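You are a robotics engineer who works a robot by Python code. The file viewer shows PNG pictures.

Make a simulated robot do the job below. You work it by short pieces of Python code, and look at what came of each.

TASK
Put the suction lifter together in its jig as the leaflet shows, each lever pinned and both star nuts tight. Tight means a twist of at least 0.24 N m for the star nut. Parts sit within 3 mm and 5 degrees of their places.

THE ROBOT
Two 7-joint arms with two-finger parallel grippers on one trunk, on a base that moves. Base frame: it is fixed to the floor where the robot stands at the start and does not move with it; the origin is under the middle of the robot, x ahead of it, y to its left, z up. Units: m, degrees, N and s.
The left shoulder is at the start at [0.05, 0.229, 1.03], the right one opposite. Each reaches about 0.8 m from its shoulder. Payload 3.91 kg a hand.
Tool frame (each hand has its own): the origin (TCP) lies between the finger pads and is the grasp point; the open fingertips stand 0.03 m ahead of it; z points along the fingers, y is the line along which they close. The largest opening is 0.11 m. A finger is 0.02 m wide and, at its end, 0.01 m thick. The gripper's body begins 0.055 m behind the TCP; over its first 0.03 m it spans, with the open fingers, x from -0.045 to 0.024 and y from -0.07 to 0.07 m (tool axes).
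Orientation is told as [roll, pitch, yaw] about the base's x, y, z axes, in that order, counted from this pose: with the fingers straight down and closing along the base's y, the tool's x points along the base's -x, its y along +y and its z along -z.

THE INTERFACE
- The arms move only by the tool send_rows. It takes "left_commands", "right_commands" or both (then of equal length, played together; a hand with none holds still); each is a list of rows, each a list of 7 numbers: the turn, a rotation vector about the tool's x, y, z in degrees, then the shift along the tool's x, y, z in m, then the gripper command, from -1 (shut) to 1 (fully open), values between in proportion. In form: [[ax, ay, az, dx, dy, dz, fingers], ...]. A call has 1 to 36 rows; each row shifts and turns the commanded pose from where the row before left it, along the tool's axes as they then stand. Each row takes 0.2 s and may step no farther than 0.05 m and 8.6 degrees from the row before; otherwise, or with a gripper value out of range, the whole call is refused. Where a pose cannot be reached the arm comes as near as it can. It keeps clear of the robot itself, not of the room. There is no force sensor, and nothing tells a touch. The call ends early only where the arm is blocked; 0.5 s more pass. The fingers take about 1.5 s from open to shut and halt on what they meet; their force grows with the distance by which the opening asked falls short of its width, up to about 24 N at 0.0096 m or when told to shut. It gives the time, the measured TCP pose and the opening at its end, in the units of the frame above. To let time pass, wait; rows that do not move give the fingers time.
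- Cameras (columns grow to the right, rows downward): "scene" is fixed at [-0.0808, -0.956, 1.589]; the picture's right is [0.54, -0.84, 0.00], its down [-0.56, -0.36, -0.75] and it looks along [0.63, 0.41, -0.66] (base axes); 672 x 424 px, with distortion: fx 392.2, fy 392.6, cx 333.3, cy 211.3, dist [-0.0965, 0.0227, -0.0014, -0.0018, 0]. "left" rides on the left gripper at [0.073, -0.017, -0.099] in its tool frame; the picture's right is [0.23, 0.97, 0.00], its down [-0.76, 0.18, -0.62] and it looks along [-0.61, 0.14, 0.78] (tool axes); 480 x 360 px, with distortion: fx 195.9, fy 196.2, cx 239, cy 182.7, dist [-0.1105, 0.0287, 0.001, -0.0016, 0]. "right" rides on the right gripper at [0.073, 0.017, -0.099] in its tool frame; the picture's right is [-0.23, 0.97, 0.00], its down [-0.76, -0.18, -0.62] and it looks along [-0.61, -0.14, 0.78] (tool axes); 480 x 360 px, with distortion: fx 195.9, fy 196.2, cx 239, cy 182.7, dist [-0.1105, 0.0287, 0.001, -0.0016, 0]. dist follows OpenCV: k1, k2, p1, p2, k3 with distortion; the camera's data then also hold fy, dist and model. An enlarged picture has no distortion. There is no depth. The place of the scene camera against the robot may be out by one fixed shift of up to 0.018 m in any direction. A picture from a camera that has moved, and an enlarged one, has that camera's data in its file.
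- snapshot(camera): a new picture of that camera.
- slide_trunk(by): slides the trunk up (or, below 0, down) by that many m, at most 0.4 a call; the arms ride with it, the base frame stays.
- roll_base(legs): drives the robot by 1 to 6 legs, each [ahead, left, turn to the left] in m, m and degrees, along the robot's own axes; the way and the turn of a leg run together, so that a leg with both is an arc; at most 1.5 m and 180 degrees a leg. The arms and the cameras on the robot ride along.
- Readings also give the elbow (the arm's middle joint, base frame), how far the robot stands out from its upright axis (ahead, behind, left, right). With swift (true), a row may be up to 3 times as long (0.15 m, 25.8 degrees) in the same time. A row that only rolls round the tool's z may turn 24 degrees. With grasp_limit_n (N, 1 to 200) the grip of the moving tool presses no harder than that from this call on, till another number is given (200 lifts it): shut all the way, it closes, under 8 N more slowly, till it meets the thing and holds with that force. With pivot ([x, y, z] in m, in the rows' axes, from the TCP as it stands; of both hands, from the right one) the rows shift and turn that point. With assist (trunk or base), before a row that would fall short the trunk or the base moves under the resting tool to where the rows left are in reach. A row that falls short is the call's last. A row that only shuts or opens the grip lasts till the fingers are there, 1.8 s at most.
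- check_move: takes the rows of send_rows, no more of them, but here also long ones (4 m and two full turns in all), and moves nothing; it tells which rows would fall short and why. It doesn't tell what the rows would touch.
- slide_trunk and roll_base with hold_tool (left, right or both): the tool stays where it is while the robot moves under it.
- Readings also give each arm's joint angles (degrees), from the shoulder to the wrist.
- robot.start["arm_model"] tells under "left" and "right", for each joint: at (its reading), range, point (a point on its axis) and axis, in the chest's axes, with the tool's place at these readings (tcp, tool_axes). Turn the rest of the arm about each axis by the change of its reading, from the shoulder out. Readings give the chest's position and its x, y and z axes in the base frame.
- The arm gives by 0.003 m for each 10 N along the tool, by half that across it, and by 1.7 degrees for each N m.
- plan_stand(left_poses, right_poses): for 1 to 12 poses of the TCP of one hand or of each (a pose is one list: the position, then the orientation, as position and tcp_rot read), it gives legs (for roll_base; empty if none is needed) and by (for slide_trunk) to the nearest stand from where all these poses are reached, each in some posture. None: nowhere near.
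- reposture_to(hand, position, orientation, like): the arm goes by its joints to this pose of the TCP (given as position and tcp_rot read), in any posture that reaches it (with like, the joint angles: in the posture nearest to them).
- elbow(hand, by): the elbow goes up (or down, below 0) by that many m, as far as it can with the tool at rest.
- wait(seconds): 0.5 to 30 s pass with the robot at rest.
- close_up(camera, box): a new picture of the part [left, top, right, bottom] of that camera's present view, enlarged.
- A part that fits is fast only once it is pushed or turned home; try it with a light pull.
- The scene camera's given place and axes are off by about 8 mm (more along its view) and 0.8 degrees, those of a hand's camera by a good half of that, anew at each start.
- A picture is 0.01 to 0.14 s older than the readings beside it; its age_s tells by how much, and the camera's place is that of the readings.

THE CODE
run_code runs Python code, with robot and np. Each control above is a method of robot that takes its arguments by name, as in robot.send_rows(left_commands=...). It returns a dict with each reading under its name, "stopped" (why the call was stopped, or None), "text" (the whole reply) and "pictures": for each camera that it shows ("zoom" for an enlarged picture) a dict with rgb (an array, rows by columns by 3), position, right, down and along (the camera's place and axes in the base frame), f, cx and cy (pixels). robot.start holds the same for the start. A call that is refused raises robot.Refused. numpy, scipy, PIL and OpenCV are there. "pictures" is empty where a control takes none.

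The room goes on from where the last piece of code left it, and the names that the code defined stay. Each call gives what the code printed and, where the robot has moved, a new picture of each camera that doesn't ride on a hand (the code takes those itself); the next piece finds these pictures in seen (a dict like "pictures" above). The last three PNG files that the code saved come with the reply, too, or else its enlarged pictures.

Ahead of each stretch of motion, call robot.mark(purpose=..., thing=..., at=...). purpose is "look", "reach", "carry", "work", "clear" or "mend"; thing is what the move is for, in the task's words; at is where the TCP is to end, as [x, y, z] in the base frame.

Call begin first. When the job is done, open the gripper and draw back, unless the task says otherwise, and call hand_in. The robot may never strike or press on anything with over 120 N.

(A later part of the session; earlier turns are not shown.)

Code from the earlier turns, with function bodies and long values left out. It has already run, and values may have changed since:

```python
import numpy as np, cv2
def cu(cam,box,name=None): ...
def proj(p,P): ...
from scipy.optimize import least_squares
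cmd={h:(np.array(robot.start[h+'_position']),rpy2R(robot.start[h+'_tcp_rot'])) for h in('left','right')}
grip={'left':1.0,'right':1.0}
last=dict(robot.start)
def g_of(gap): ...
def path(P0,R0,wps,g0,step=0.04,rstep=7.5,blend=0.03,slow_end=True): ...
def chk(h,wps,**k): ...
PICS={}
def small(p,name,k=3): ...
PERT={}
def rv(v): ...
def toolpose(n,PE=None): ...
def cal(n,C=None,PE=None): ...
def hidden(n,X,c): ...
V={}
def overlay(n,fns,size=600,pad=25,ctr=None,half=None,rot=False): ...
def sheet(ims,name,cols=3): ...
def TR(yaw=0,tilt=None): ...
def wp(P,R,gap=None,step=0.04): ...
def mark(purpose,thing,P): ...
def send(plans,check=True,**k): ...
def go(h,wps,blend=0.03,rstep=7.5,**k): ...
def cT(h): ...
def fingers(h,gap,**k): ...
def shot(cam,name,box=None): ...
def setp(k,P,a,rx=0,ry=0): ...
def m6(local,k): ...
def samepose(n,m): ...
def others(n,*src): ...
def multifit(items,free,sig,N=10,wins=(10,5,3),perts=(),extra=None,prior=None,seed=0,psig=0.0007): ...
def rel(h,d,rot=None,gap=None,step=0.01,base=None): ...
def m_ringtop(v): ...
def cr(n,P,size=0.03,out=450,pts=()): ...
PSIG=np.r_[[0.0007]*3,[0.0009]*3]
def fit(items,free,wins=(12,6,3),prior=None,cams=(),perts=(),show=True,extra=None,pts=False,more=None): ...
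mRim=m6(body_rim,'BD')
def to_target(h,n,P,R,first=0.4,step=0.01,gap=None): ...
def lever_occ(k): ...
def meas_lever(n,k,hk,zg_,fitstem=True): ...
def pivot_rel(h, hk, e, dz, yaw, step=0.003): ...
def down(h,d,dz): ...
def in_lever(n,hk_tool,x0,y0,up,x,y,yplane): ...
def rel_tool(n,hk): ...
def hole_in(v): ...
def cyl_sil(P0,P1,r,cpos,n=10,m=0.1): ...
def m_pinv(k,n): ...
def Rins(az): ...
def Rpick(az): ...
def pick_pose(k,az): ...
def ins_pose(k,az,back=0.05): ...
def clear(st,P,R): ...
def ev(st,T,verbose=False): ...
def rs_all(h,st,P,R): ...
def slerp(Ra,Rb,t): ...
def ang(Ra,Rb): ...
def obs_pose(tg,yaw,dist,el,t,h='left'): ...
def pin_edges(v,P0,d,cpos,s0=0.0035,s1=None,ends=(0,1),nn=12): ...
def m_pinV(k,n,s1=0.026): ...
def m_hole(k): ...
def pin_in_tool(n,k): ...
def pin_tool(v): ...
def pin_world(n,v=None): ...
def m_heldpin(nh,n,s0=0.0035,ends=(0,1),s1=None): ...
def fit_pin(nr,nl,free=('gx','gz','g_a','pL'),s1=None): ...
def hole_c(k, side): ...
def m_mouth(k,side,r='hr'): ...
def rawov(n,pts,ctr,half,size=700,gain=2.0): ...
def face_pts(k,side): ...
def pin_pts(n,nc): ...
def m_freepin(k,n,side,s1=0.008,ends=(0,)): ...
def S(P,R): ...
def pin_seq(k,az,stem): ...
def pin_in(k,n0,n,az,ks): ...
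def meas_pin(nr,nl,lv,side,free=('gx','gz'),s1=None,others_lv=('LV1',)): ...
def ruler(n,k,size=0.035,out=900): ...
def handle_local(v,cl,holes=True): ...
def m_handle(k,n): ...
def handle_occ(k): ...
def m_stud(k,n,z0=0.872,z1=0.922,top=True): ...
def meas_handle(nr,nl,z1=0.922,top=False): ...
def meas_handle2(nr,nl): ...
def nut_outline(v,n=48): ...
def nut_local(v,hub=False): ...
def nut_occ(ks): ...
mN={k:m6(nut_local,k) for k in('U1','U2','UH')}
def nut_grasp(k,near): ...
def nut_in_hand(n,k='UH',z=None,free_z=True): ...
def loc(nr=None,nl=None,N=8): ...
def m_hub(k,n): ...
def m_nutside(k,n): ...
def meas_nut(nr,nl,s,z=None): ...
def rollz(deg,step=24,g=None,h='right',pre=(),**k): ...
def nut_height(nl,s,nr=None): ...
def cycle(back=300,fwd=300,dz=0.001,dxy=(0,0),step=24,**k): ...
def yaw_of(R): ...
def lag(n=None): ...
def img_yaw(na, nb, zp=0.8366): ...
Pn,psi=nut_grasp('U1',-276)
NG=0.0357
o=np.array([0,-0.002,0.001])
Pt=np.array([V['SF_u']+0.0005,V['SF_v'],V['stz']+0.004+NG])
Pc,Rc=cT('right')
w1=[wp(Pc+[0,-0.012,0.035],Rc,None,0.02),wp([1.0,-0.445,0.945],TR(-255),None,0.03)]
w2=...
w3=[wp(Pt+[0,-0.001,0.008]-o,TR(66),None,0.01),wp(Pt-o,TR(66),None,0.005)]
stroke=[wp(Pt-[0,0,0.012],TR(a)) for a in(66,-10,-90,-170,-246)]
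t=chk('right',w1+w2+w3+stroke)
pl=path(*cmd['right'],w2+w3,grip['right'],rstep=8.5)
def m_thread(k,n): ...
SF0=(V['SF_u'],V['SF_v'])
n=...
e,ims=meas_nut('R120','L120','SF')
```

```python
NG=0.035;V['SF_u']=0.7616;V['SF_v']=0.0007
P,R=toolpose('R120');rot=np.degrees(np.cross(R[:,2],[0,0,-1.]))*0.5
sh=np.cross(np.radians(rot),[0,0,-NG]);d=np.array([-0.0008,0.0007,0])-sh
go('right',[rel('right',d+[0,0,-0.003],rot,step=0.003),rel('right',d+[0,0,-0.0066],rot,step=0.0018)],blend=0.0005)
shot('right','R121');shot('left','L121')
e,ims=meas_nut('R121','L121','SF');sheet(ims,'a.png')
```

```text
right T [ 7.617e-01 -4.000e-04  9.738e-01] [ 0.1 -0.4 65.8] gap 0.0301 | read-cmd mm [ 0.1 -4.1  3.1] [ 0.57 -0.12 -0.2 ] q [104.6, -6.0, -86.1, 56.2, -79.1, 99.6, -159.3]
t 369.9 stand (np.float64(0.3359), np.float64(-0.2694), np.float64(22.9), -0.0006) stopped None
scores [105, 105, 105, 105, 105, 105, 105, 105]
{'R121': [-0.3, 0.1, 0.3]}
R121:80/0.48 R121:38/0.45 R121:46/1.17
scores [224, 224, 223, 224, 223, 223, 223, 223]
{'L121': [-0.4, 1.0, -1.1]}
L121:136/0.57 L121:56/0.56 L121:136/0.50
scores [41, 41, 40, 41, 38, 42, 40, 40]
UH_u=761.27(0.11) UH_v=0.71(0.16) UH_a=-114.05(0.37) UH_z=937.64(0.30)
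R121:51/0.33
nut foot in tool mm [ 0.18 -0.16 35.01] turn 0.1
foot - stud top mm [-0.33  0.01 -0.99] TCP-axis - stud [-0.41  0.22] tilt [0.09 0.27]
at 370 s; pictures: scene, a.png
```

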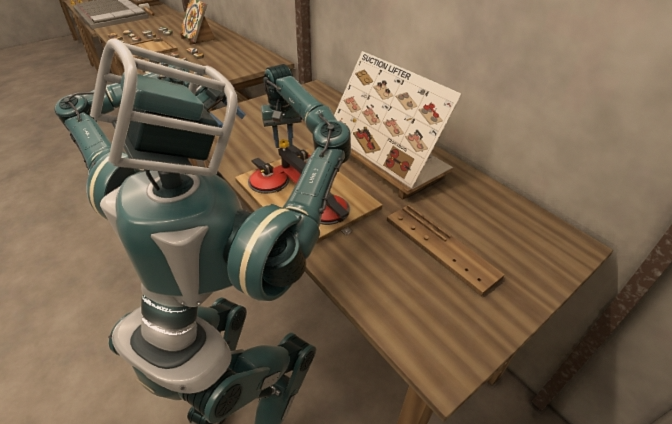

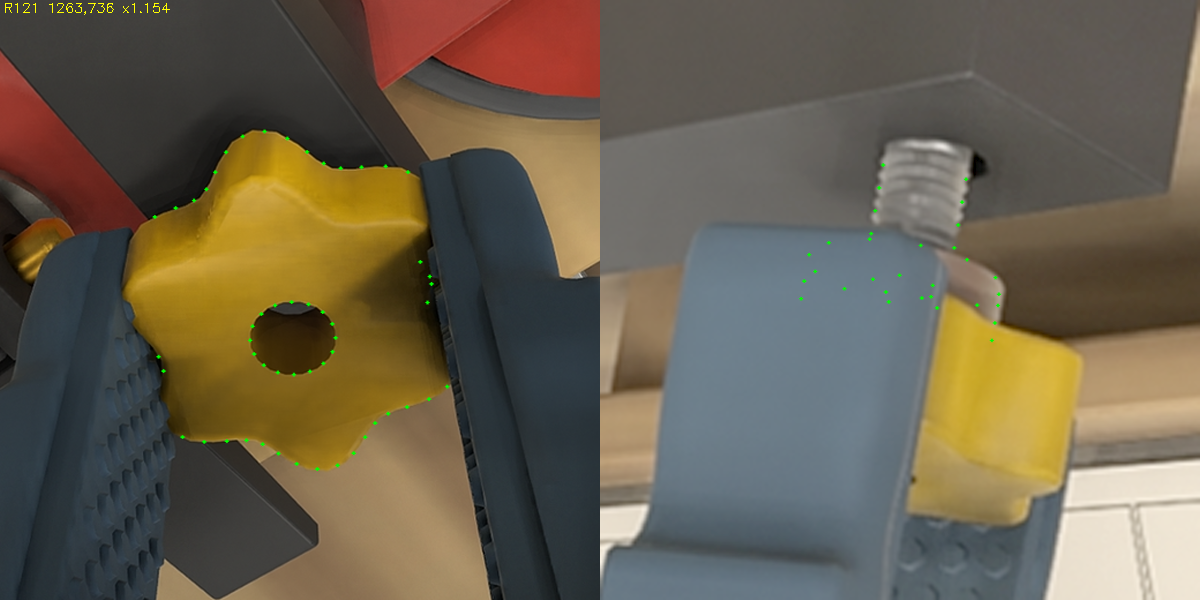

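```python
go('right',[rel('right',[0.0002,0,-0.0079],step=0.0016)])
shot('right','R122');shot('left','L122')
e,ims=meas_nut('R122','L122','SF');sheet(ims,'a.png')
```

```text
right T [ 7.607e-01 -1.000e-04  9.674e-01] [ 0.1 -0.3 65.8] gap 0.0301 | read-cmd mm [-1.1 -3.8  4.6] [ 0.48 -0.08 -0.2 ] q [104.1, -5.9, -86.4, 56.5, -79.3, 99.2, -159.1]
t 371.2 stand (np.float64(0.336), np.float64(-0.2694), np.float64(22.9), -0.0005) stopped None
scores [83, 83, 83, 84, 63, 30, 84, 83]
{'R122': [0.9, -0.3, 0.2]}
R122:79/0.63 R122:37/0.89 R122:44/1.47
scores [204, 204, 204, 204, 204, 204, 204, 204]
{'L122': [-0.4, 1.1, -1.0]}
L122:137/0.61 L122:55/1.06 L122:127/0.51
scores [44, 44, 42, 42, 40, 44, 42, 41]
UH_u=761.46(0.11) UH_v=0.97(0.15) UH_a=-114.13(0.36) UH_z=931.71(0.29)
R122:52/0.35
nut foot in tool mm [ 0.13 -0.18 35.05] turn 0.1
foot - stud top mm [-0.14  0.27 -6.92] TCP-axis - stud [-0.25  0.45] tilt [-0.01  0.22]
at 371 s; pictures: scene, a.png
```

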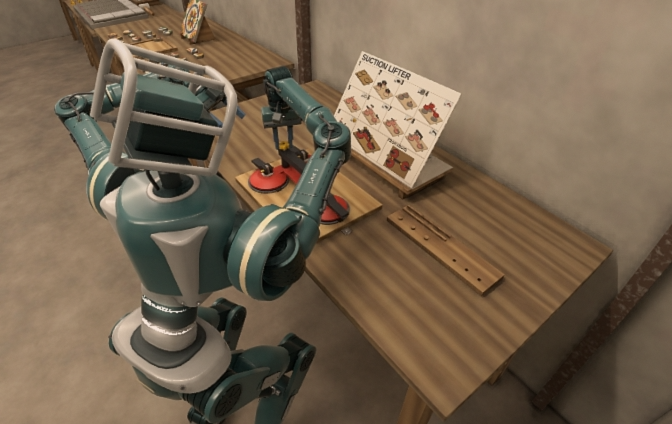

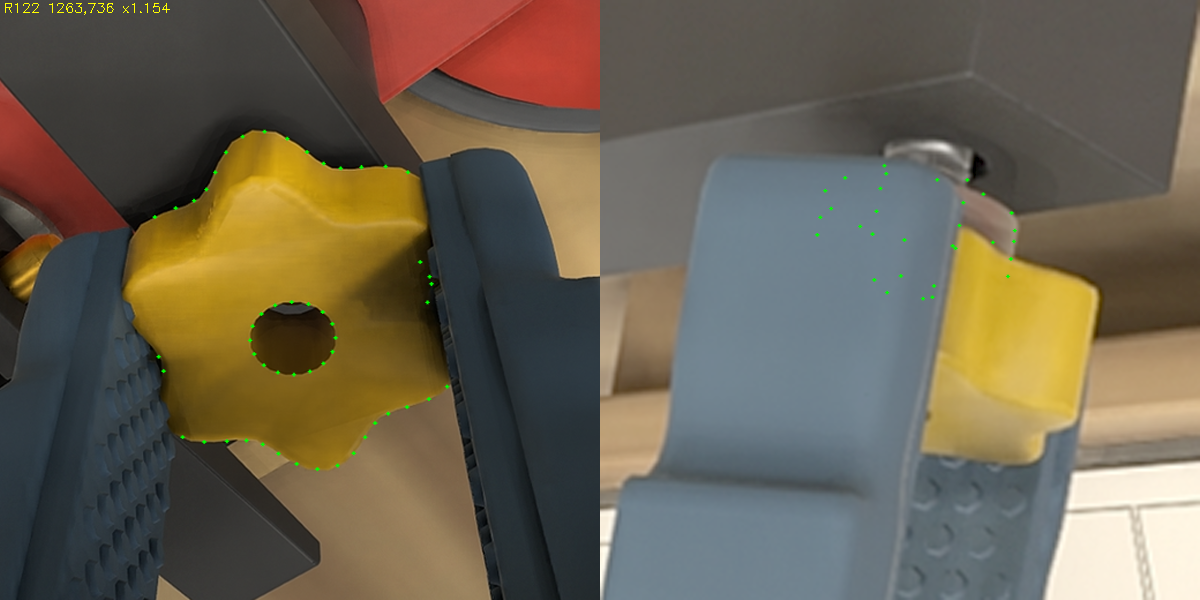

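```python
mark('work','star nut',[V['SF_u'],V['SF_v'],0.9266+0.0365])
rollz(312,20)
print(last["right joints allow a turn about the tool's z of"],'lag',lag())
shot('right','R123');shot('left','L123')
e,ims=meas_nut('R123','L123','SF');print(lag('R123'));sheet([ims[0],nut_height('L123','SF')],'a.png')
```

```text
right T [7.607e-01 7.000e-04 9.656e-01] [  0.   -0.2 114. ] gap 0.0301 | read-cmd mm [-1.1 -3.   2.8] [ 0.34  0.03 -0.  ] q [118.3, -8.4, -112.3, 56.3, -52.1, 85.8, 146.5]
t 374.8 stand (np.float64(0.336), np.float64(-0.2694), np.float64(22.9), -0.003) stopped None
[30.0, -320.0] lag -0.0001911925178720493
scores [99, 100, 100, 100, 99, 55, 99, 98]
{'R123': [0.2, 0.9, 0.1]}
R123:88/0.70 R123:46/0.57 R123:35/0.85
scores [210, 209, 210, 210, 210, 210, 210, 210]
{'L123': [-0.5, 1.1, -1.1]}
L123:137/0.54 L123:55/1.05 L123:135/0.50
scores [44, 44, 42, 43, 41, 44, 43, 43]
UH_u=761.59(0.07) UH_v=1.06(0.17) UH_a=-65.92(0.35) UH_z=930.53(0.28)
R123:52/0.30
nut foot in tool mm [ 0.14 -0.17 35.  ] turn 0.0
foot - stud top mm [-0.01  0.36 -8.1 ] TCP-axis - stud [-0.22  0.41] tilt [-0.12  0.1 ]
0.05154837781233916
scores [49, 49, 49, 49, 49, 49]
UH_z=930.45(0.07)
L123:45/0.28 L123:15/0.38
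foot above handle mm 3.86
at 375 s; pictures: scene, a.png
```

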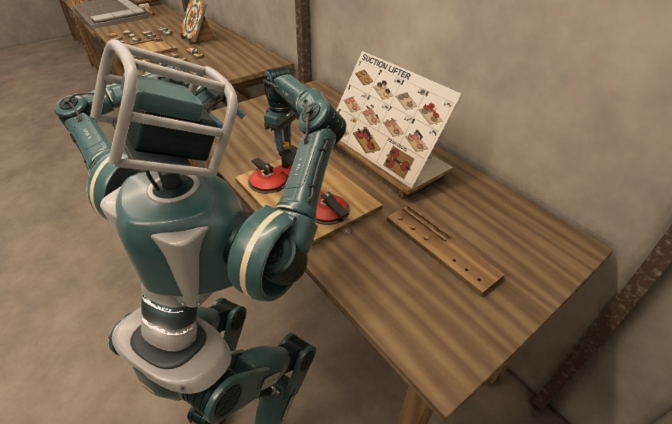

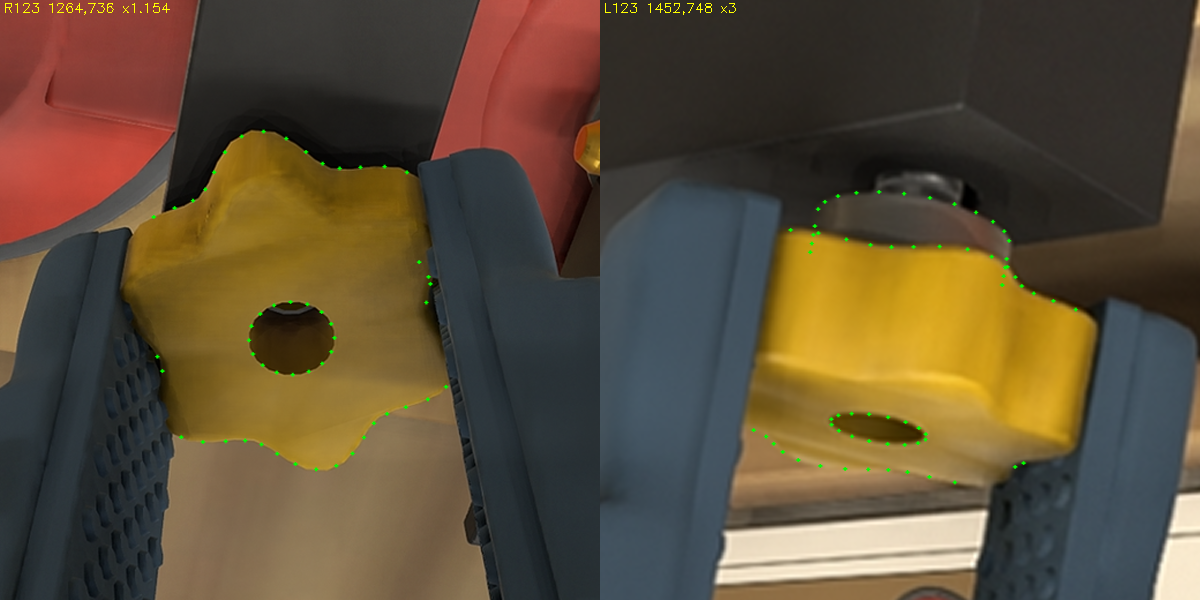

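```python
ims=[]
for i,dz in enumerate((0.0,0.0006,0.0007)):
    z0=V['UH_z']
    cycle(dz=dz)
    nr,nl='R%d'%(124+i),'L%d'%(124+i);shot('right',nr);shot('left',nl)
    e,im=meas_nut(nr,nl,'SF',0.0355);ims.append(nut_height(nl,'SF'));print('LAG',round(lag(),2),round(lag(nr),2),'down',round((z0-V['UH_z'])*1000,2))
    if not 0.0006<z0-V['UH_z']<0.0015 or abs(last['right_finger_gap']-0.03)>0.0006: break
sheet(ims,'a.png')
```

```text
right T [0.7617 0.001  0.9633] [2.00e-01 1.00e-01 1.14e+02] gap 0.0301 | read-cmd mm [-0.1 -2.7  0.5] [-0.01  0.09 -0.  ] q [116.9, -8.0, -110.4, 56.5, -54.5, 86.6, 147.4]
t 382.6 stand (np.float64(0.3359), np.float64(-0.2694), np.float64(22.9), -0.0021) stopped None
scores [104, 104, 104, 105, 104, 51, 104, 104]
{'R124': [0.3, 0.8, 0.0]}
R124:89/0.56 R124:45/0.84 R124:35/0.59
scores [205, 205, 205, 205, 205, 205, 205, 205]
{'L124': [-0.4, 1.0, -1.0]}
L124:137/0.53 L124:54/0.96 L124:130/0.48
scores [44, 44, 42, 43, 41, 44, 43, 42]
UH_u=761.65(0.06) UH_v=1.04(0.17) UH_a=-65.95(0.36) UH_z=929.64(0.28)
R124:50/0.22
nut foot in tool mm [ 0.07 -0.22 33.3 ] turn 0.0
foot - stud top mm [ 0.05  0.34 -8.99] TCP-axis - stud [-0.17  0.32] tilt [-0.26 -0.11]
scores [46, 46, 46, 46, 46, 46]
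UH_z=929.42(0.07)
L124:45/0.24 L124:16/0.64
foot above handle mm 2.83
LAG -0.0 0.01 down 1.03
right T [0.7608 0.0013 0.9641] [ 1.000e-01 -0.000e+00  1.136e+02] gap 0.0301 | read-cmd mm [-0.9 -2.4  1.9] [ 0.12  0.04 -0.4 ] q [117.1, -8.2, -110.8, 56.4, -54.0, 86.4, 147.6]
t 389.9 stand (np.float64(0.3359), np.float64(-0.2694), np.float64(22.9), -0.0017) stopped None
scores [85, 85, 85, 82, 80, 54, 84, 85]
{'R125': [0.4, 0.4, -0.1]}
R125:81/0.69 R125:46/1.02 R125:34/1.46
scores [205, 205, 205, 205, 205, 205, 205, 205]
{'L125': [-0.4, 1.0, -1.1]}
L125:137/0.56 L125:56/1.01 L125:128/0.48
scores [44, 44, 42, 43, 41, 44, 43, 43]
UH_u=761.71(0.06) UH_v=1.51(0.17) UH_a=-66.40(0.36) UH_z=928.32(0.28)
R125:51/0.18
nut foot in tool mm [ 0.37 -0.21 34.93] turn 0.1
foot - stud top mm [  0.11   0.81 -10.31] TCP-axis - stud [-0.21  1.08] tilt [-0.19 -0.14]
scores [47, 47, 47, 47, 47, 47]
UH_z=928.37(0.07)
L125:43/0.24 L125:13/0.50
foot above handle mm 1.78
LAG -0.4 -0.46 down 1.05
right T [7.623e-01 8.000e-04 9.633e-01] [  0.2   0.  113.8] gap 0.0301 | read-cmd mm [ 0.5 -2.9  1.8] [ 0.08  0.13 -0.2 ] q [117.2, -7.9, -110.7, 56.7, -54.1, 86.4, 147.5]
t 397.0 stand (np.float64(0.3359), np.float64(-0.2694), np.float64(22.9), -0.0018) stopped None
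scores [87, 86, 88, 90, 86, 55, 88, 89]
{'R126': [0.7, 0.3, -0.0]}
R126:84/0.58 R126:45/1.02 R126:35/1.26
scores [204, 204, 204, 205, 205, 205, 205, 205]
{'L126': [-0.6, 1.1, -1.1]}
L126:139/0.54 L126:55/0.99 L126:130/0.51
scores [43, 43, 40, 42, 41, 43, 42, 42]
UH_u=761.65(0.07) UH_v=1.40(0.18) UH_a=-66.44(0.35) UH_z=927.38(0.29)
R126:51/0.32
nut foot in tool mm [-0.61 -0.2  35.63] turn -0.2
foot - stud top mm [  0.05   0.7  -11.25] TCP-axis - stud [0.13 0.07] tilt [-0.18 -0.03]
scores [49, 49, 49, 49, 49, 49]
UH_z=927.30(0.07)
L126:42/0.16 L126:13/0.47
foot above handle mm 0.71
LAG -0.2 -0.23 down 1.07
at 397 s; pictures: scene, a.png
```

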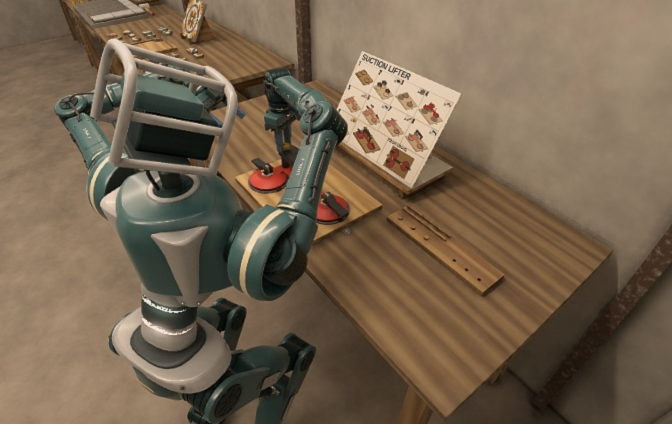

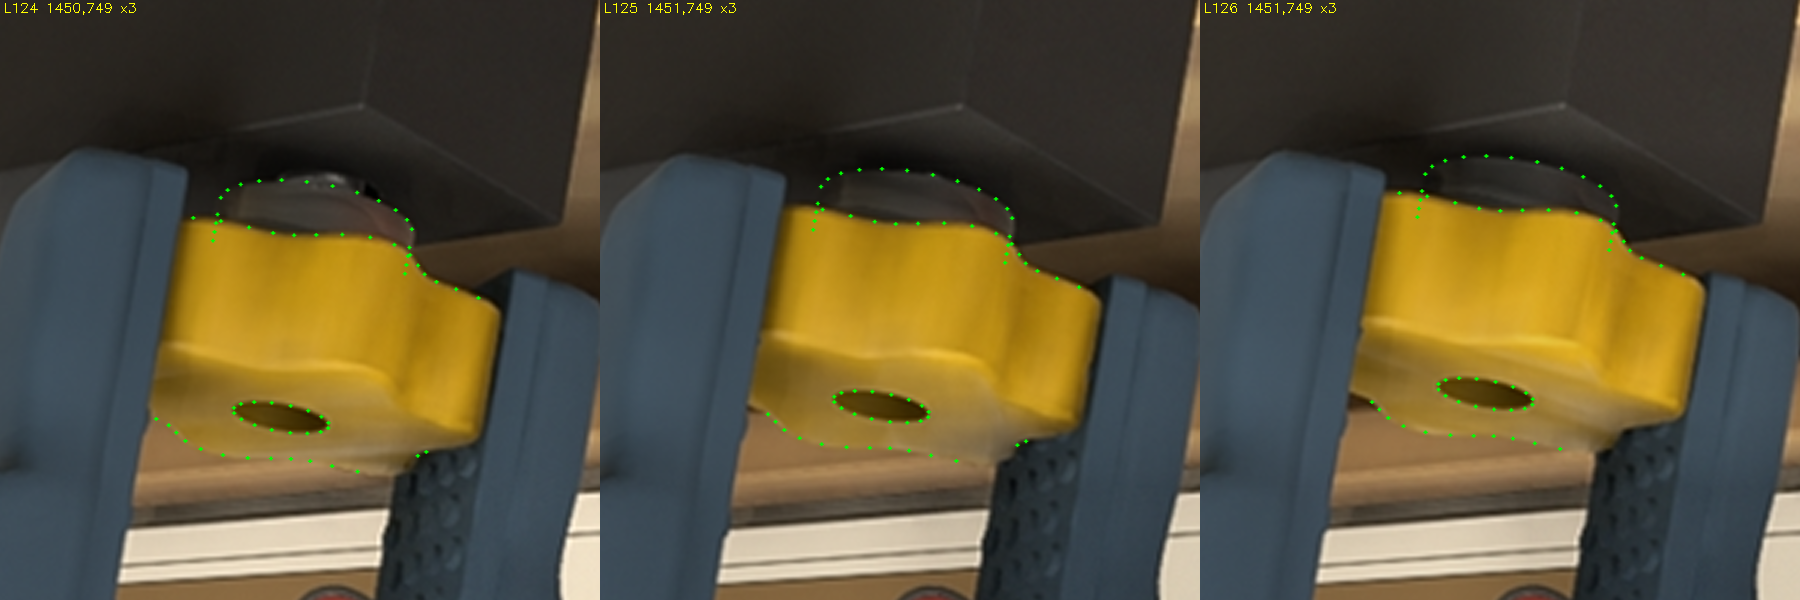

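```python
cycle(back=300,fwd=230,dz=0.0002,step=20,grasp_limit_n=14);print('lag',round(lag(),2),'gap',last['right_finger_gap'])
tot=230
for a in (40,30):
    if lag()>0.75 or last['right_finger_gap']>0.0304: break
    rollz(a,6);tot+=a;print('   total',tot,'lag',round(lag(),2),'gap',last['right_finger_gap'])
shot('right','R127');shot('left','L127')
e,ims=meas_nut('R127','L127','SF',0.036);print('lag',lag(),lag('R127'));sheet([ims[0],nut_height('L127','SF')],'a.png')
```

```text
right T [0.7625 0.0012 0.9628] [-1.000e-01 -2.000e-01 -1.763e+02] gap 0.0298 | read-cmd mm [ 0.7 -2.5  1.5] [ 0.25  0.16 -0.3 ] q [111.9, -6.4, -101.3, 56.8, -64.3, 90.9, 80.4]
t 404.3 stand (np.float64(0.3359), np.float64(-0.2694), np.float64(22.9), -0.0001) stopped None
lag -0.3 gap 0.0298
right T [7.624e-01 9.000e-04 9.637e-01] [ 1.000e-01 -1.000e-01  1.442e+02] gap 0.0299 | read-cmd mm [ 0.6 -2.8  2.4] [0.14 0.09 0.2 ] q [114.9, -7.3, -106.6, 56.3, -58.5, 88.5, 118.3]
t 406.0 stand (np.float64(0.336), np.float64(-0.2694), np.float64(22.9), -0.0026) stopped None
   total 270 lag 0.2 gap 0.0299
right T [7.622e-01 9.000e-04 9.636e-01] [  0.2  -0.2 114.2] gap 0.0299 | read-cmd mm [ 0.4 -2.8  2.3] [0.26 0.22 0.2 ] q [116.7, -7.9, -109.8, 56.4, -55.1, 87.0, 147.2]
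t 407.3 stand (np.float64(0.3359), np.float64(-0.2694), np.float64(22.9), -0.0026) stopped None
   total 300 lag 0.2 gap 0.0299
scores [74, 74, 73, 75, 72, 50, 74, 74]
{'R127': [0.2, 0.7, -0.6]}
R127:78/0.49 R127:39/1.67 R127:32/1.41
scores [200, 200, 200, 199, 199, 200, 200, 199]
{'L127': [-0.6, 0.9, -1.3]}
L127:139/0.62 L127:57/1.29 L127:125/0.37
scores [44, 43, 43, 42, 38, 44, 42, 42]
UH_u=762.22(0.06) UH_v=2.15(0.18) UH_a=-64.43(0.36) UH_z=926.41(0.29)
R127:50/0.16
nut foot in tool mm [-0.25 -0.21 35.79] turn 1.3
foot - stud top mm [  0.62   1.45 -12.22] TCP-axis - stud [0.54 1.15] tilt [-0.16 -0.03]
lag 0.19993487437164603 0.2734845510934104
scores [41, 41, 41, 41, 41, 41]
UH_z=926.41(0.08)
L127:46/0.40 L127:12/1.27
foot above handle mm -0.18
at 407 s; pictures: scene, a.png
```

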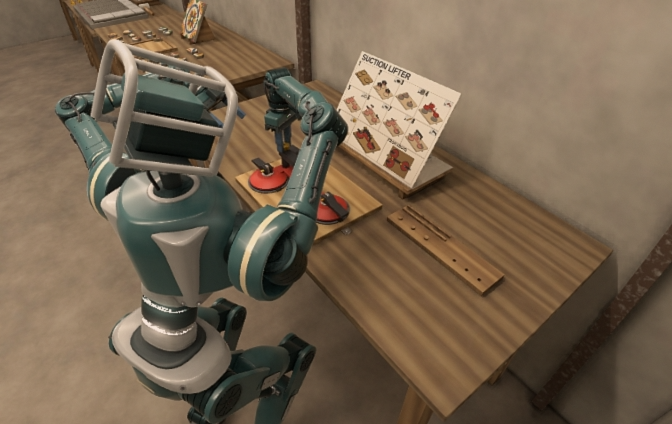

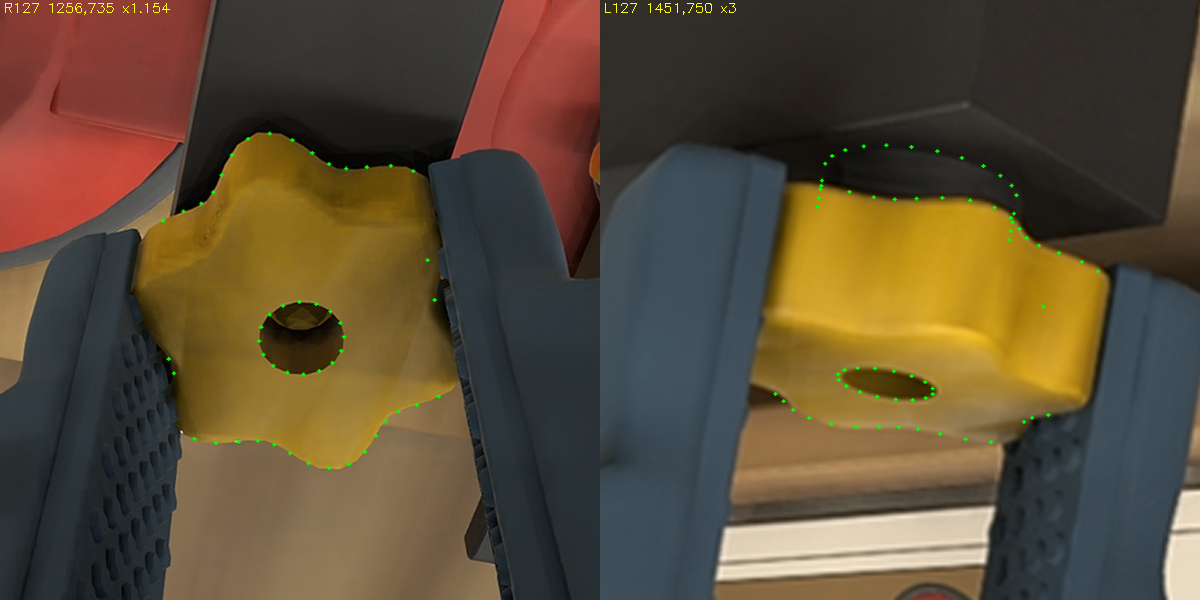

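```python
q0=list(last['right_joint angles']);l0=lag()
fingers('right',0.043)
shot('right','R128');shot('left','L128')
def ring_lag(ns):
    sv=PSIG.copy();PSIG[3:]=0.004;ex0=handle_occ('HD');ex1=nut_occ(['UH'])
    for n in ns: multifit([(m_ringtop,[n])],[],{},N=10,perts=[n],psig=0.001,extra=lambda P,c:ex0(P,c)&ex1(P,c))
    PSIG[:]=sv;return [round(lag(n),2) for n in ns]
print(ring_lag(['R127','R128']),l0,lag(),q0,last['right_joint angles'])
g,a=nut_in_hand('R127',z=0.036);g,a=nut_in_hand('R128',z=0.036)
sheet([overlay('R128',[m_ringtop,mRim],900,ctr=[0.76,0,0.93],half=850)],'a.png')
```

```text
right T [7.603e-01 5.000e-04 9.628e-01] [  0.2  -0.2 113.7] gap 0.043 | read-cmd mm [-1.5 -3.2  1.5] [ 0.26  0.22 -0.3 ] q [116.7, -7.9, -109.8, 56.4, -55.0, 87.0, 147.9]
t 408.9 stand (np.float64(0.3359), np.float64(-0.2694), np.float64(22.9), -0.0026) stopped None
scores [62, 62, 62, 53, 59, 45, 62, 62, 57, 62]
{'R127': [0.1, 0.2, -0.2]}
R127:87/0.42
scores [63, 63, 62, 63, 48, 43, 47, 63, 61, 63]
{'R128': [0.7, 0.9, 0.9]}
R128:86/0.31
[0.93, -0.43] 0.19993487437164603 -0.3000636609921855 [116.7, -7.9, -109.8, 56.4, -55.1, 87.0, 147.2] [116.7, -7.9, -109.8, 56.4, -55.0, 87.0, 147.9]
scores [43, 44, 42, 42, 38, 44, 42, 42]
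UH_u=762.15(0.07) UH_v=1.61(0.17) UH_a=-63.83(0.36) UH_z=926.81(0.29)
R127:50/0.23
nut foot in tool mm [-0.29 -0.25 35.81] turn 1.2
scores [48, 49, 48, 47, 43, 49, 46, 46]
UH_u=762.18(0.06) UH_v=1.53(0.17) UH_a=-64.82(0.34) UH_z=926.83(0.28)
R128:63/0.32
nut foot in tool mm [ 0.14 -0.86 36.59] turn 1.6
at 409 s; pictures: scene, a.png
```

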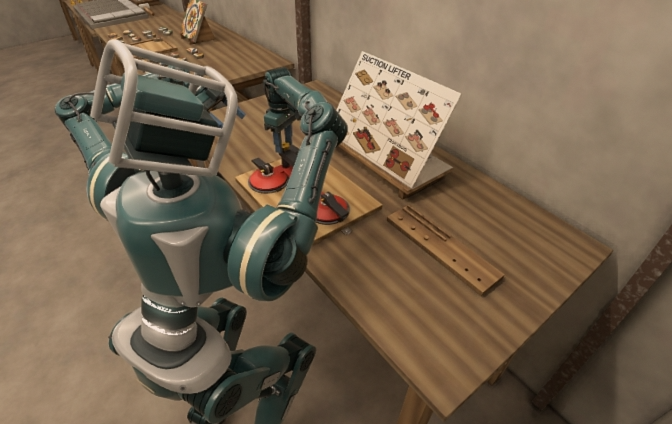

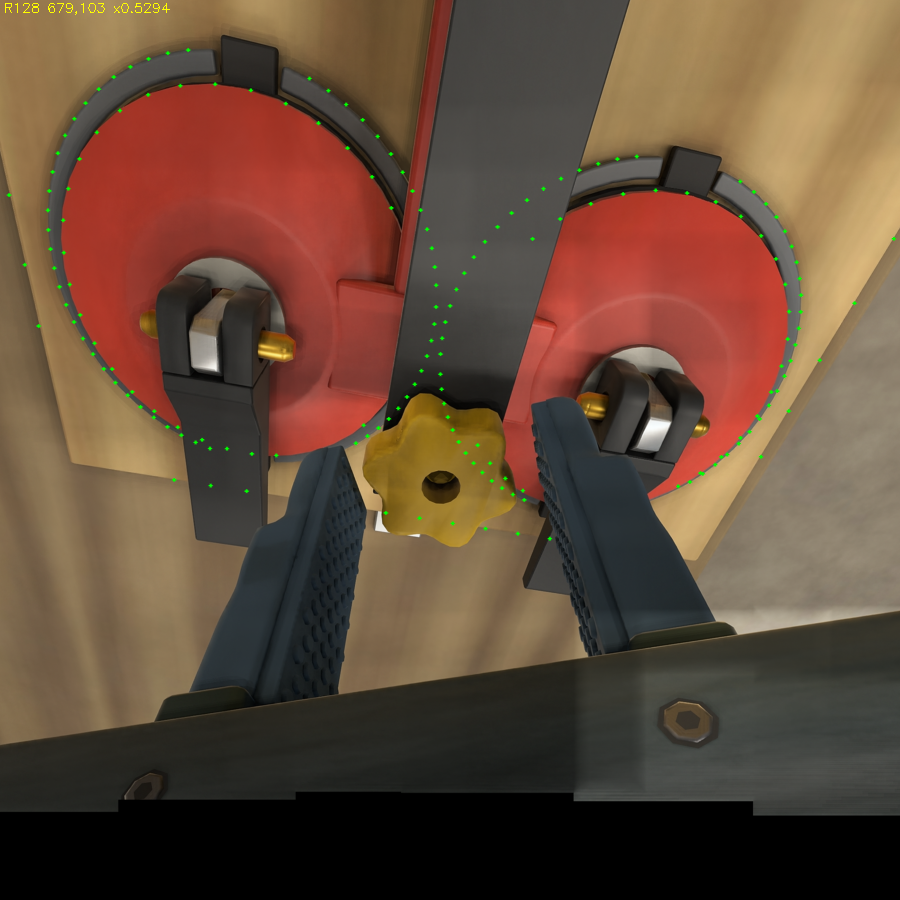

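```python
def reg(na,nb,show=None):
    a,b=cal(na),cal(nb);assert a['rgb'].shape==b['rgb'].shape
    ga,gb=[cv2.GaussianBlur(cv2.cvtColor(c['rgb'],cv2.COLOR_RGB2GRAY),(0,0),1.2) for c in(a,b)]
    gx,gy=cv2.Sobel(ga,cv2.CV_32F,1,0),cv2.Sobel(ga,cv2.CV_32F,0,1);m=np.hypot(gx,gy)
    H,W_=ga.shape;ys,xs=np.nonzero((m>22)&(m==cv2.dilate(m,np.ones((9,9)))))
    k=(xs>40)&(xs<W_-40)&(ys>40)&(ys<H-40);xs,ys=xs[k],ys[k]
    d=np.outer((xs-a['cx'])/a['f'],a['right'])+np.outer((ys-a['cy'])/a['f'],a['down'])+a['along']
    X=a['position']+d*((0.839-a['position'][2])/d[:,2])[:,None]
    ok=(d[:,2]<-0.1)&(X[:,0]>0.605)&(X[:,0]<0.97)&~hidden(na,X,a)&~hidden(nb,X,b)
    # leave out all that belongs to the lifter itself
    for z in np.arange(0.845,0.95,0.004):
        Y=a['position']+d*((z-a['position'][2])/d[:,2])[:,None]
        if z<0.868:
            for s in('P0','P1','P2'): ok&=np.hypot(Y[:,0]-V[s+'_u'],Y[:,1]-V[s+'_v'])>(0.0595 if z<0.852 else 0.04)
        ok&=~((np.abs(Y[:,0]-0.761)<0.023)&(Y[:,1]>-0.185)&(Y[:,1]<0.025))
        if z<0.896:
            for s,sg in(('P0',-1),('P1',1),('P2',1)): t=(Y[:,1]-V[s+'_v'])*sg;ok&=~((np.abs(Y[:,0]-V[s+'_u'])<0.025)&(t>-0.02)&(t<0.09))
    xs,ys,X=xs[ok],ys[ok],X[ok];nn=np.c_[gx[ys,xs],gy[ys,xs]];nn/=np.linalg.norm(nn,axis=1)[:,None]
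    from scipy.ndimage import map_coordinates as mc
    t=np.arange(-8,8.1,1);sh=np.arange(-22,22.01,0.25)
    A=mc(ga.astype(float),[ys[:,None]+nn[:,1:]*t,xs[:,None]+nn[:,:1]*t],order=1);A=np.diff(A,axis=1);A/=np.linalg.norm(A,axis=1)[:,None]+1e-6
    C=[]
    for s in sh:
        B=mc(gb.astype(float),[ys[:,None]+nn[:,1:]*(t+s),xs[:,None]+nn[:,:1]*(t+s)],order=1);B=np.diff(B,axis=1);C.append((A*B).sum(1)/(np.linalg.norm(B,axis=1)+1e-6))
    C=np.array(C);s=sh[C.argmax(0)];good=C.max(0)>0.96;xs,ys,X,nn,s=xs[good],ys[good],X[good],nn[good],s[good]
    P0=toolpose(na)[0]
    def f(x):
        D=rv(x[3:]);c=dict(a,position=P0+D@(a['position']-P0)+x[:3],right=D@a['right'],down=D@a['down'],along=D@a['along'],cx=b['cx'],cy=b['cy'])
        return np.r_[((proj(c,X)-np.c_[xs,ys])*nn).sum(1)-s,x[3:5]/0.003]
    r=least_squares(f,np.zeros(6),loss='cauchy',f_scale=0.7,x_scale=0.001);sd=np.sqrt(np.diag(np.linalg.inv(r.jac.T@r.jac)))*0.6
    print(na,nb,'n',len(s),'res',np.median(np.abs(r.fun)).round(2),'shift mm',(r.x[:3]*1000).round(2),'turn deg',np.degrees(r.x[3:]).round(2),'sd',np.degrees(sd[5]).round(3))
    im=a['rgb'].copy()
    for x,y,e in zip(xs,ys,r.fun): cv2.circle(im,(int(x),int(y)),6,(0,255,0) if abs(e)<1 else (255,0,255),-1)
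    return cv2.resize(im,None,fx=0.3,fy=0.3,interpolation=cv2.INTER_AREA)
sheet([reg('R114','R115'),reg('R116','R117'),reg('R127','R128'),reg('R126','R127')],'a.png',2)
```

```text
R114 R115 n 758 res 0.26 shift mm [ 0.1  -0.02 -1.3 ] turn deg [-0.03  0.01 -0.81] sd 0.004
R116 R117 n 754 res 0.27 shift mm [0.1  0.29 0.92] turn deg [ 0.05 -0.02 -0.91] sd 0.003
R127 R128 n 427 res 0.52 shift mm [-0.67  0.02  0.68] turn deg [ 0.    0.02 -1.36] sd 0.011
R126 R127 n 451 res 0.36 shift mm [ 0.53  0.48 -0.61] turn deg [0.04 0.04 0.88] sd 0.008
at 409 s; pictures: a.png
```

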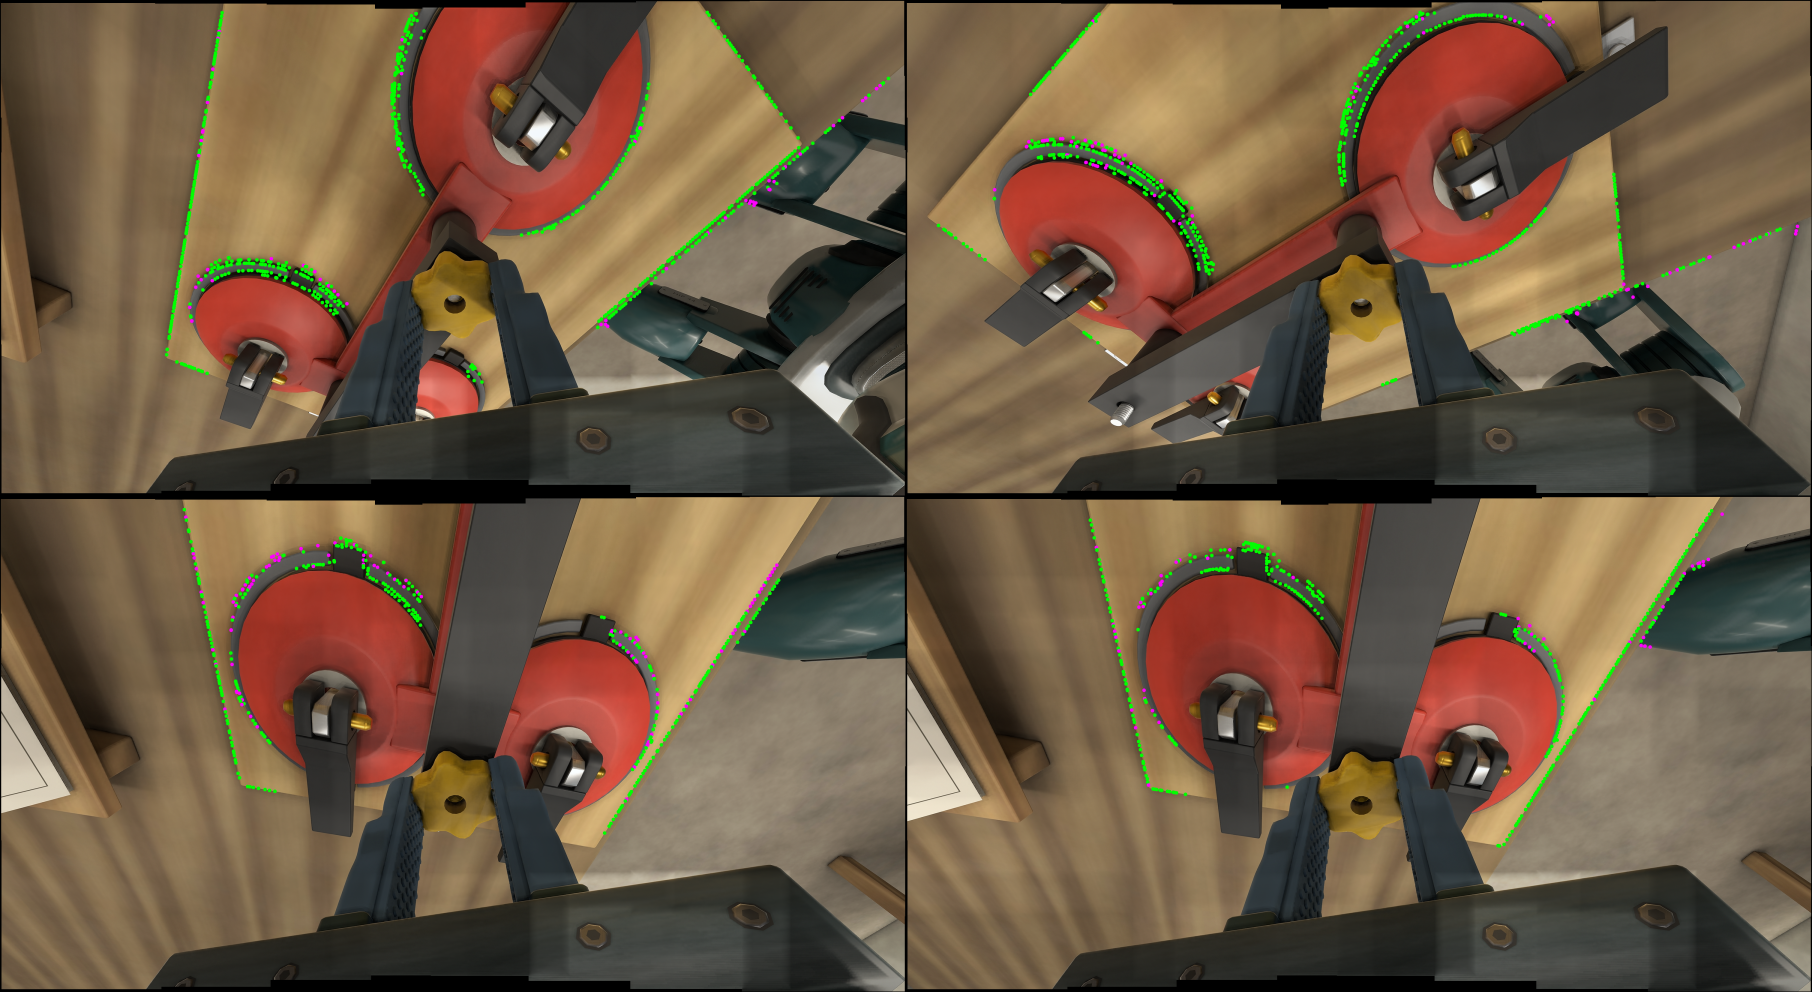

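```python
def nut_far(v):
    E=nut_local(v);k=(np.abs(E[0][:,1])<0.0105);return tuple(x[k] for x in E)
mf=m6(nut_far,'UH')
for na,nb in(('R114','R115'),('R116','R117'),('R127','R128')):
    out=[]
    for n in(na,nb):
        P,R=toolpose(n);setp('UH',P+R@[0,0,0.0368],np.arctan2(R[1,0],R[0,0])+0.01)
        import io,contextlib
        with contextlib.redirect_stdout(io.StringIO()):
            multifit([(mf,[n])],['UH_u','UH_v','UH_z','UH_a'],{'UH_u':0.0008,'UH_v':0.0008,'UH_z':0.001,'UH_a':0.02},N=8,wins=(14,7,3),extra=nut_occ(['UH']))
        out.append(round((np.degrees(V['UH_a']-np.arctan2(R[1,0],R[0,0]))+30)%60-30,2))
    print(na,nb,'nut against hand',out)
c=[V['SF_u'],V['SF_v'],0.937]
samepose('L128','L127');PERT.pop('L128',None)
A,B=cr('L127',c,0.025,700),cr('L128',c,0.025,700)
sheet([A,B,np.dstack([A[...,0],B[...,0],B[...,0]])],'a.png')
```

```text
R114 R115 nut against hand [np.float64(0.44), np.float64(0.86)]
R116 R117 nut against hand [np.float64(0.86), np.float64(1.3)]
R127 R128 nut against hand [np.float64(1.39), np.float64(1.81)]
at 409 s; pictures: none, as the robot has not moved
```

```python
mark('work','star nut',[V['SF_u'],V['SF_v'],0.963])
go_=g_of(0.043)
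a0=(np.degrees(V['UH_a']))%60
rollz(15,5,-1.0,pre=[[0,0,-24,0,0,0,go_],[0,0,-24,0,0,0,go_],[0,0,-13.6,0,0,0,go_],[0,0,0,0,0,0,go_],[0,0,0,0,0,0,-1.0]],grasp_limit_n=10)
print('lag',round(lag(),2),'gap',last['right_finger_gap'])
def nut_ang(n,guess=0):
    P,R=toolpose(n);setp('UH',P+R@[0,0,0.0365],np.arctan2(R[1,0],R[0,0])+np.radians(guess))
    multifit([(mN['UH'],[n])],['UH_u','UH_v','UH_z','UH_a'],{'UH_u':0.0008,'UH_v':0.0008,'UH_z':0.001,'UH_a':0.15},N=12,wins=(16,8,3),extra=nut_occ(['UH']))
    t=(np.degrees(V['UH_a']-np.arctan2(R[1,0],R[0,0]))+30)%60-30;print('nut against hand',round(t,2),'nut in the room',round(np.degrees(V['UH_a'])%60,2));return t
shot('right','R129');shot('left','L129');print('before',a0)
nut_ang('R129',5);sheet([overlay('R129',[mN['UH']],700,half=260)],'c.png')
```

```text
right T [7.605e-01 6.000e-04 9.626e-01] [  0.    0.  160.4] gap 0.033 | read-cmd mm [-1.3 -3.1  1.3] [ 0.16 -0.05 -0.2 ] q [113.6, -7.0, -104.1, 56.5, -61.4, 89.7, 102.9]
t 412.1 stand (np.float64(0.3359), np.float64(-0.2694), np.float64(22.9), -0.0026) stopped None
lag -0.2 gap 0.033
before 55.38064331629954
scores [19, 25, 46, 20, 26, 46, 40, 16, 15, 40, 42, 45]
UH_u=761.10(0.15) UH_v=0.77(0.10) UH_z=926.38(0.28) UH_a=-6.29(0.34)
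R129:57/0.34
nut against hand 13.18 nut in the room 53.71
at 412 s; pictures: scene, c.png
```

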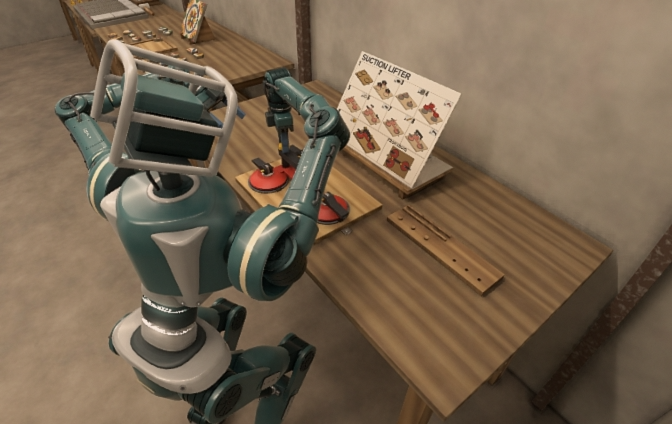

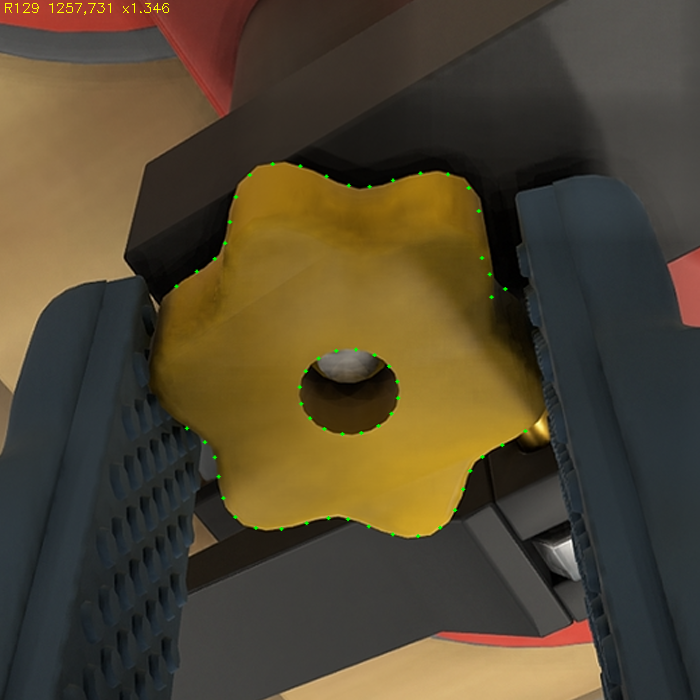

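```python
go_=g_of(0.041)
rollz(15,5,-1.0,pre=[[0,0,0,0,0,0,go_],[0,0,-13.2,0,0,0,go_],[0,0,0,0,0,0,go_],[0,0,0,0,0,0,-1.0]],grasp_limit_n=18)
tot=15;print('total',tot,'lag',round(lag(),2),'gap',last['right_finger_gap'])
while tot<45 and last['right_finger_gap']<0.0305:
    rollz(15,5);tot+=15;print('total',tot,'lag',round(lag(),2),'gap',last['right_finger_gap'])
shot('right','R130');shot('left','L130')
print(ring_lag(['R130']));nut_ang('R130',2)
sheet([overlay('R130',[mN['UH']],700,half=260),overlay('R130',[m_ringtop,mRim],700,ctr=[0.76,0,0.93],half=850)],'a.png')
```

```text
right T [7.602e-01 7.000e-04 9.625e-01] [2.000e-01 1.000e-01 1.595e+02] gap 0.03 | read-cmd mm [-1.6 -3.   1.2] [-0.06 -0.07  0.7 ] q [113.5, -7.0, -103.9, 56.4, -61.5, 89.8, 103.9]
t 415.1 stand (np.float64(0.3359), np.float64(-0.2694), np.float64(22.9), -0.0026) stopped None
total 15 lag 0.7 gap 0.03
right T [7.603e-01 9.000e-04 9.625e-01] [  0.    0.  144.3] gap 0.03 | read-cmd mm [-1.5 -2.8  1.2] [ 0.16 -0.05  0.5 ] q [114.9, -7.4, -106.6, 56.5, -58.7, 88.3, 118.3]
t 416.0 stand (np.float64(0.3359), np.float64(-0.2694), np.float64(22.9), -0.0009) stopped None
total 30 lag 0.5 gap 0.03
right T [7.607e-01 7.000e-04 9.625e-01] [-1.000e-01  0.000e+00  1.294e+02] gap 0.0318 | read-cmd mm [-1.1 -3.   1.2] [ 0.22 -0.13  0.6 ] q [115.7, -7.6, -108.2, 56.5, -57.1, 87.5, 132.7]
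t 417.0 stand (np.float64(0.3359), np.float64(-0.2694), np.float64(22.9), -0.0009) stopped None
total 45 lag 0.6 gap 0.0318
scores [68, 68, 68, 68, 44, 39, 67, 68, 67, 68]
{'R130': [1.0, 0.6, 0.7]}
R130:87/0.36
[0.62]
scores [33, 40, 45, 37, 21, 44, 44, 20, 20, 44, 31, 46]
UH_u=762.67(0.09) UH_v=1.58(0.15) UH_z=926.67(0.28) UH_a=-42.34(0.34)
R130:57/0.34
nut against hand 8.24 nut in the room 17.66
at 417 s; pictures: scene, a.png
```

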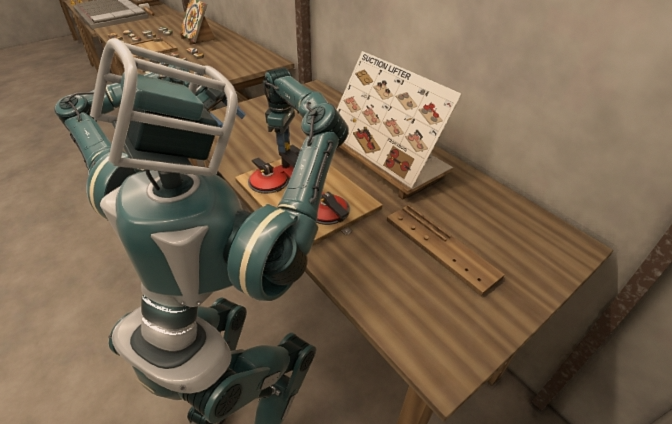

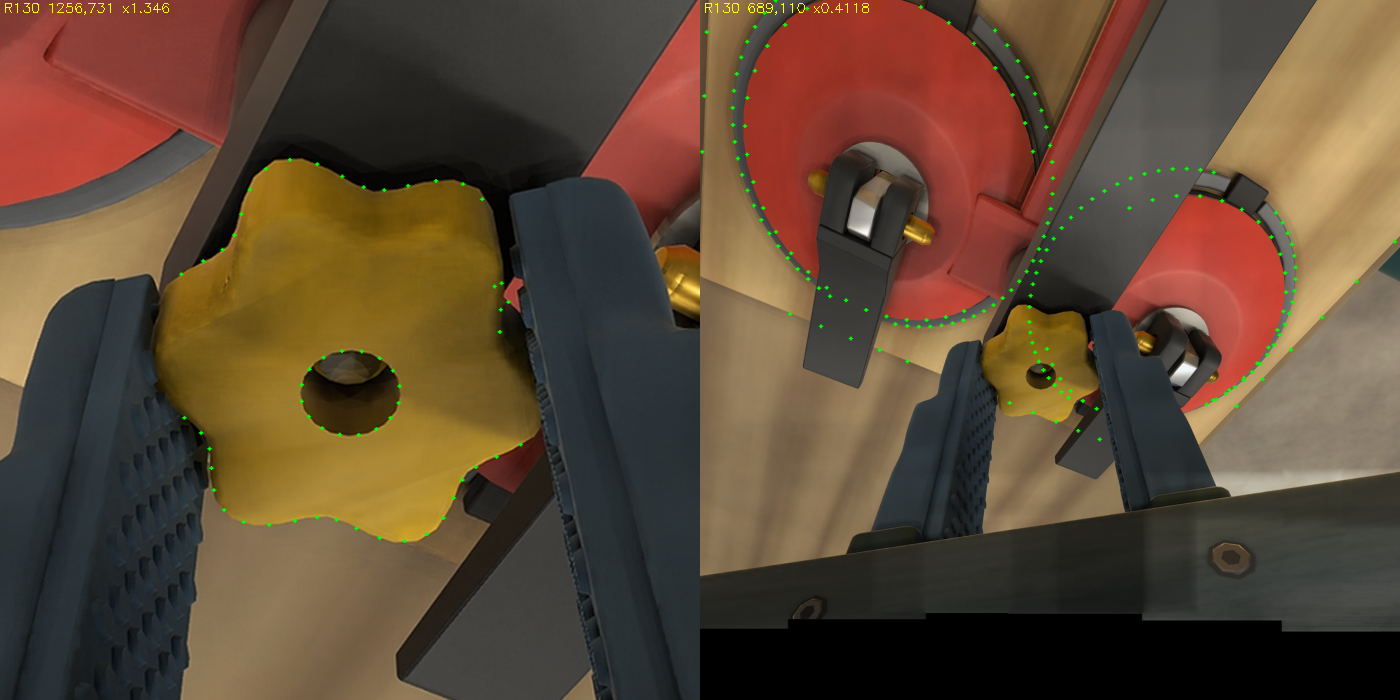

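```python
mark('clear','star nut',[0.78,-0.22,1.07])
q0=list(last['right_joint angles']);l0=lag()
fingers('right',0.047,grasp_limit_n=200)
shot('right','R131');print(l0,lag(),q0,last['right_joint angles']);nut_ang('R131',8)
Pc,Rc=cT('right')
wr=[wp(Pc+[0,0,0.045],Rc,0.05,0.025),wp([0.78,-0.22,1.07],Rc,0.11,0.04)]
print(chk('right',wr)[:150])
go('right',wr)
shot('right','R132');shot('left','L132');small(PICS['R132'],'a.png');small(PICS['L132'],'b.png')
z=cu('scene',[235,130,365,235],'c.png')
```

```text
right T [7.605e-01 8.000e-04 9.625e-01] [-1.000e-01  0.000e+00  1.286e+02] gap 0.0468 | read-cmd mm [-1.3 -2.9  1.2] [ 0.22 -0.13 -0.2 ] q [115.7, -7.6, -108.2, 56.5, -57.0, 87.5, 133.6]
t 417.6 stand (np.float64(0.3359), np.float64(-0.2694), np.float64(22.9), -0.0009) stopped None
0.6000820934150716 -0.1999165676436221 [115.7, -7.6, -108.2, 56.5, -57.1, 87.5, 132.7] [115.7, -7.6, -108.2, 56.5, -57.0, 87.5, 133.6]
scores [48, 49, 26, 48, 27, 21, 48, 22, 47, 47, 14, 14]
UH_u=761.24(0.09) UH_v=0.48(0.15) UH_z=926.05(0.27) UH_a=-42.72(0.32)
R131:63/0.39
nut against hand 8.73 nut in the room 17.28
every row is in reach
right T [ 0.7768 -0.2234  1.0698] [  0.    0.  128.5] gap 0.1099 | read-cmd mm [-3.2 -3.4 -0.2] [ 0.16 -0.05 -0.3 ] q [133.6, 31.9, -106.0, 93.0, -53.4, 96.8, 132.4]
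t 419.7 stand (np.float64(0.3359), np.float64(-0.2694), np.float64(22.9), -0.0013) stopped None
at 420 s; pictures: scene, a.png, b.png, c.png
```

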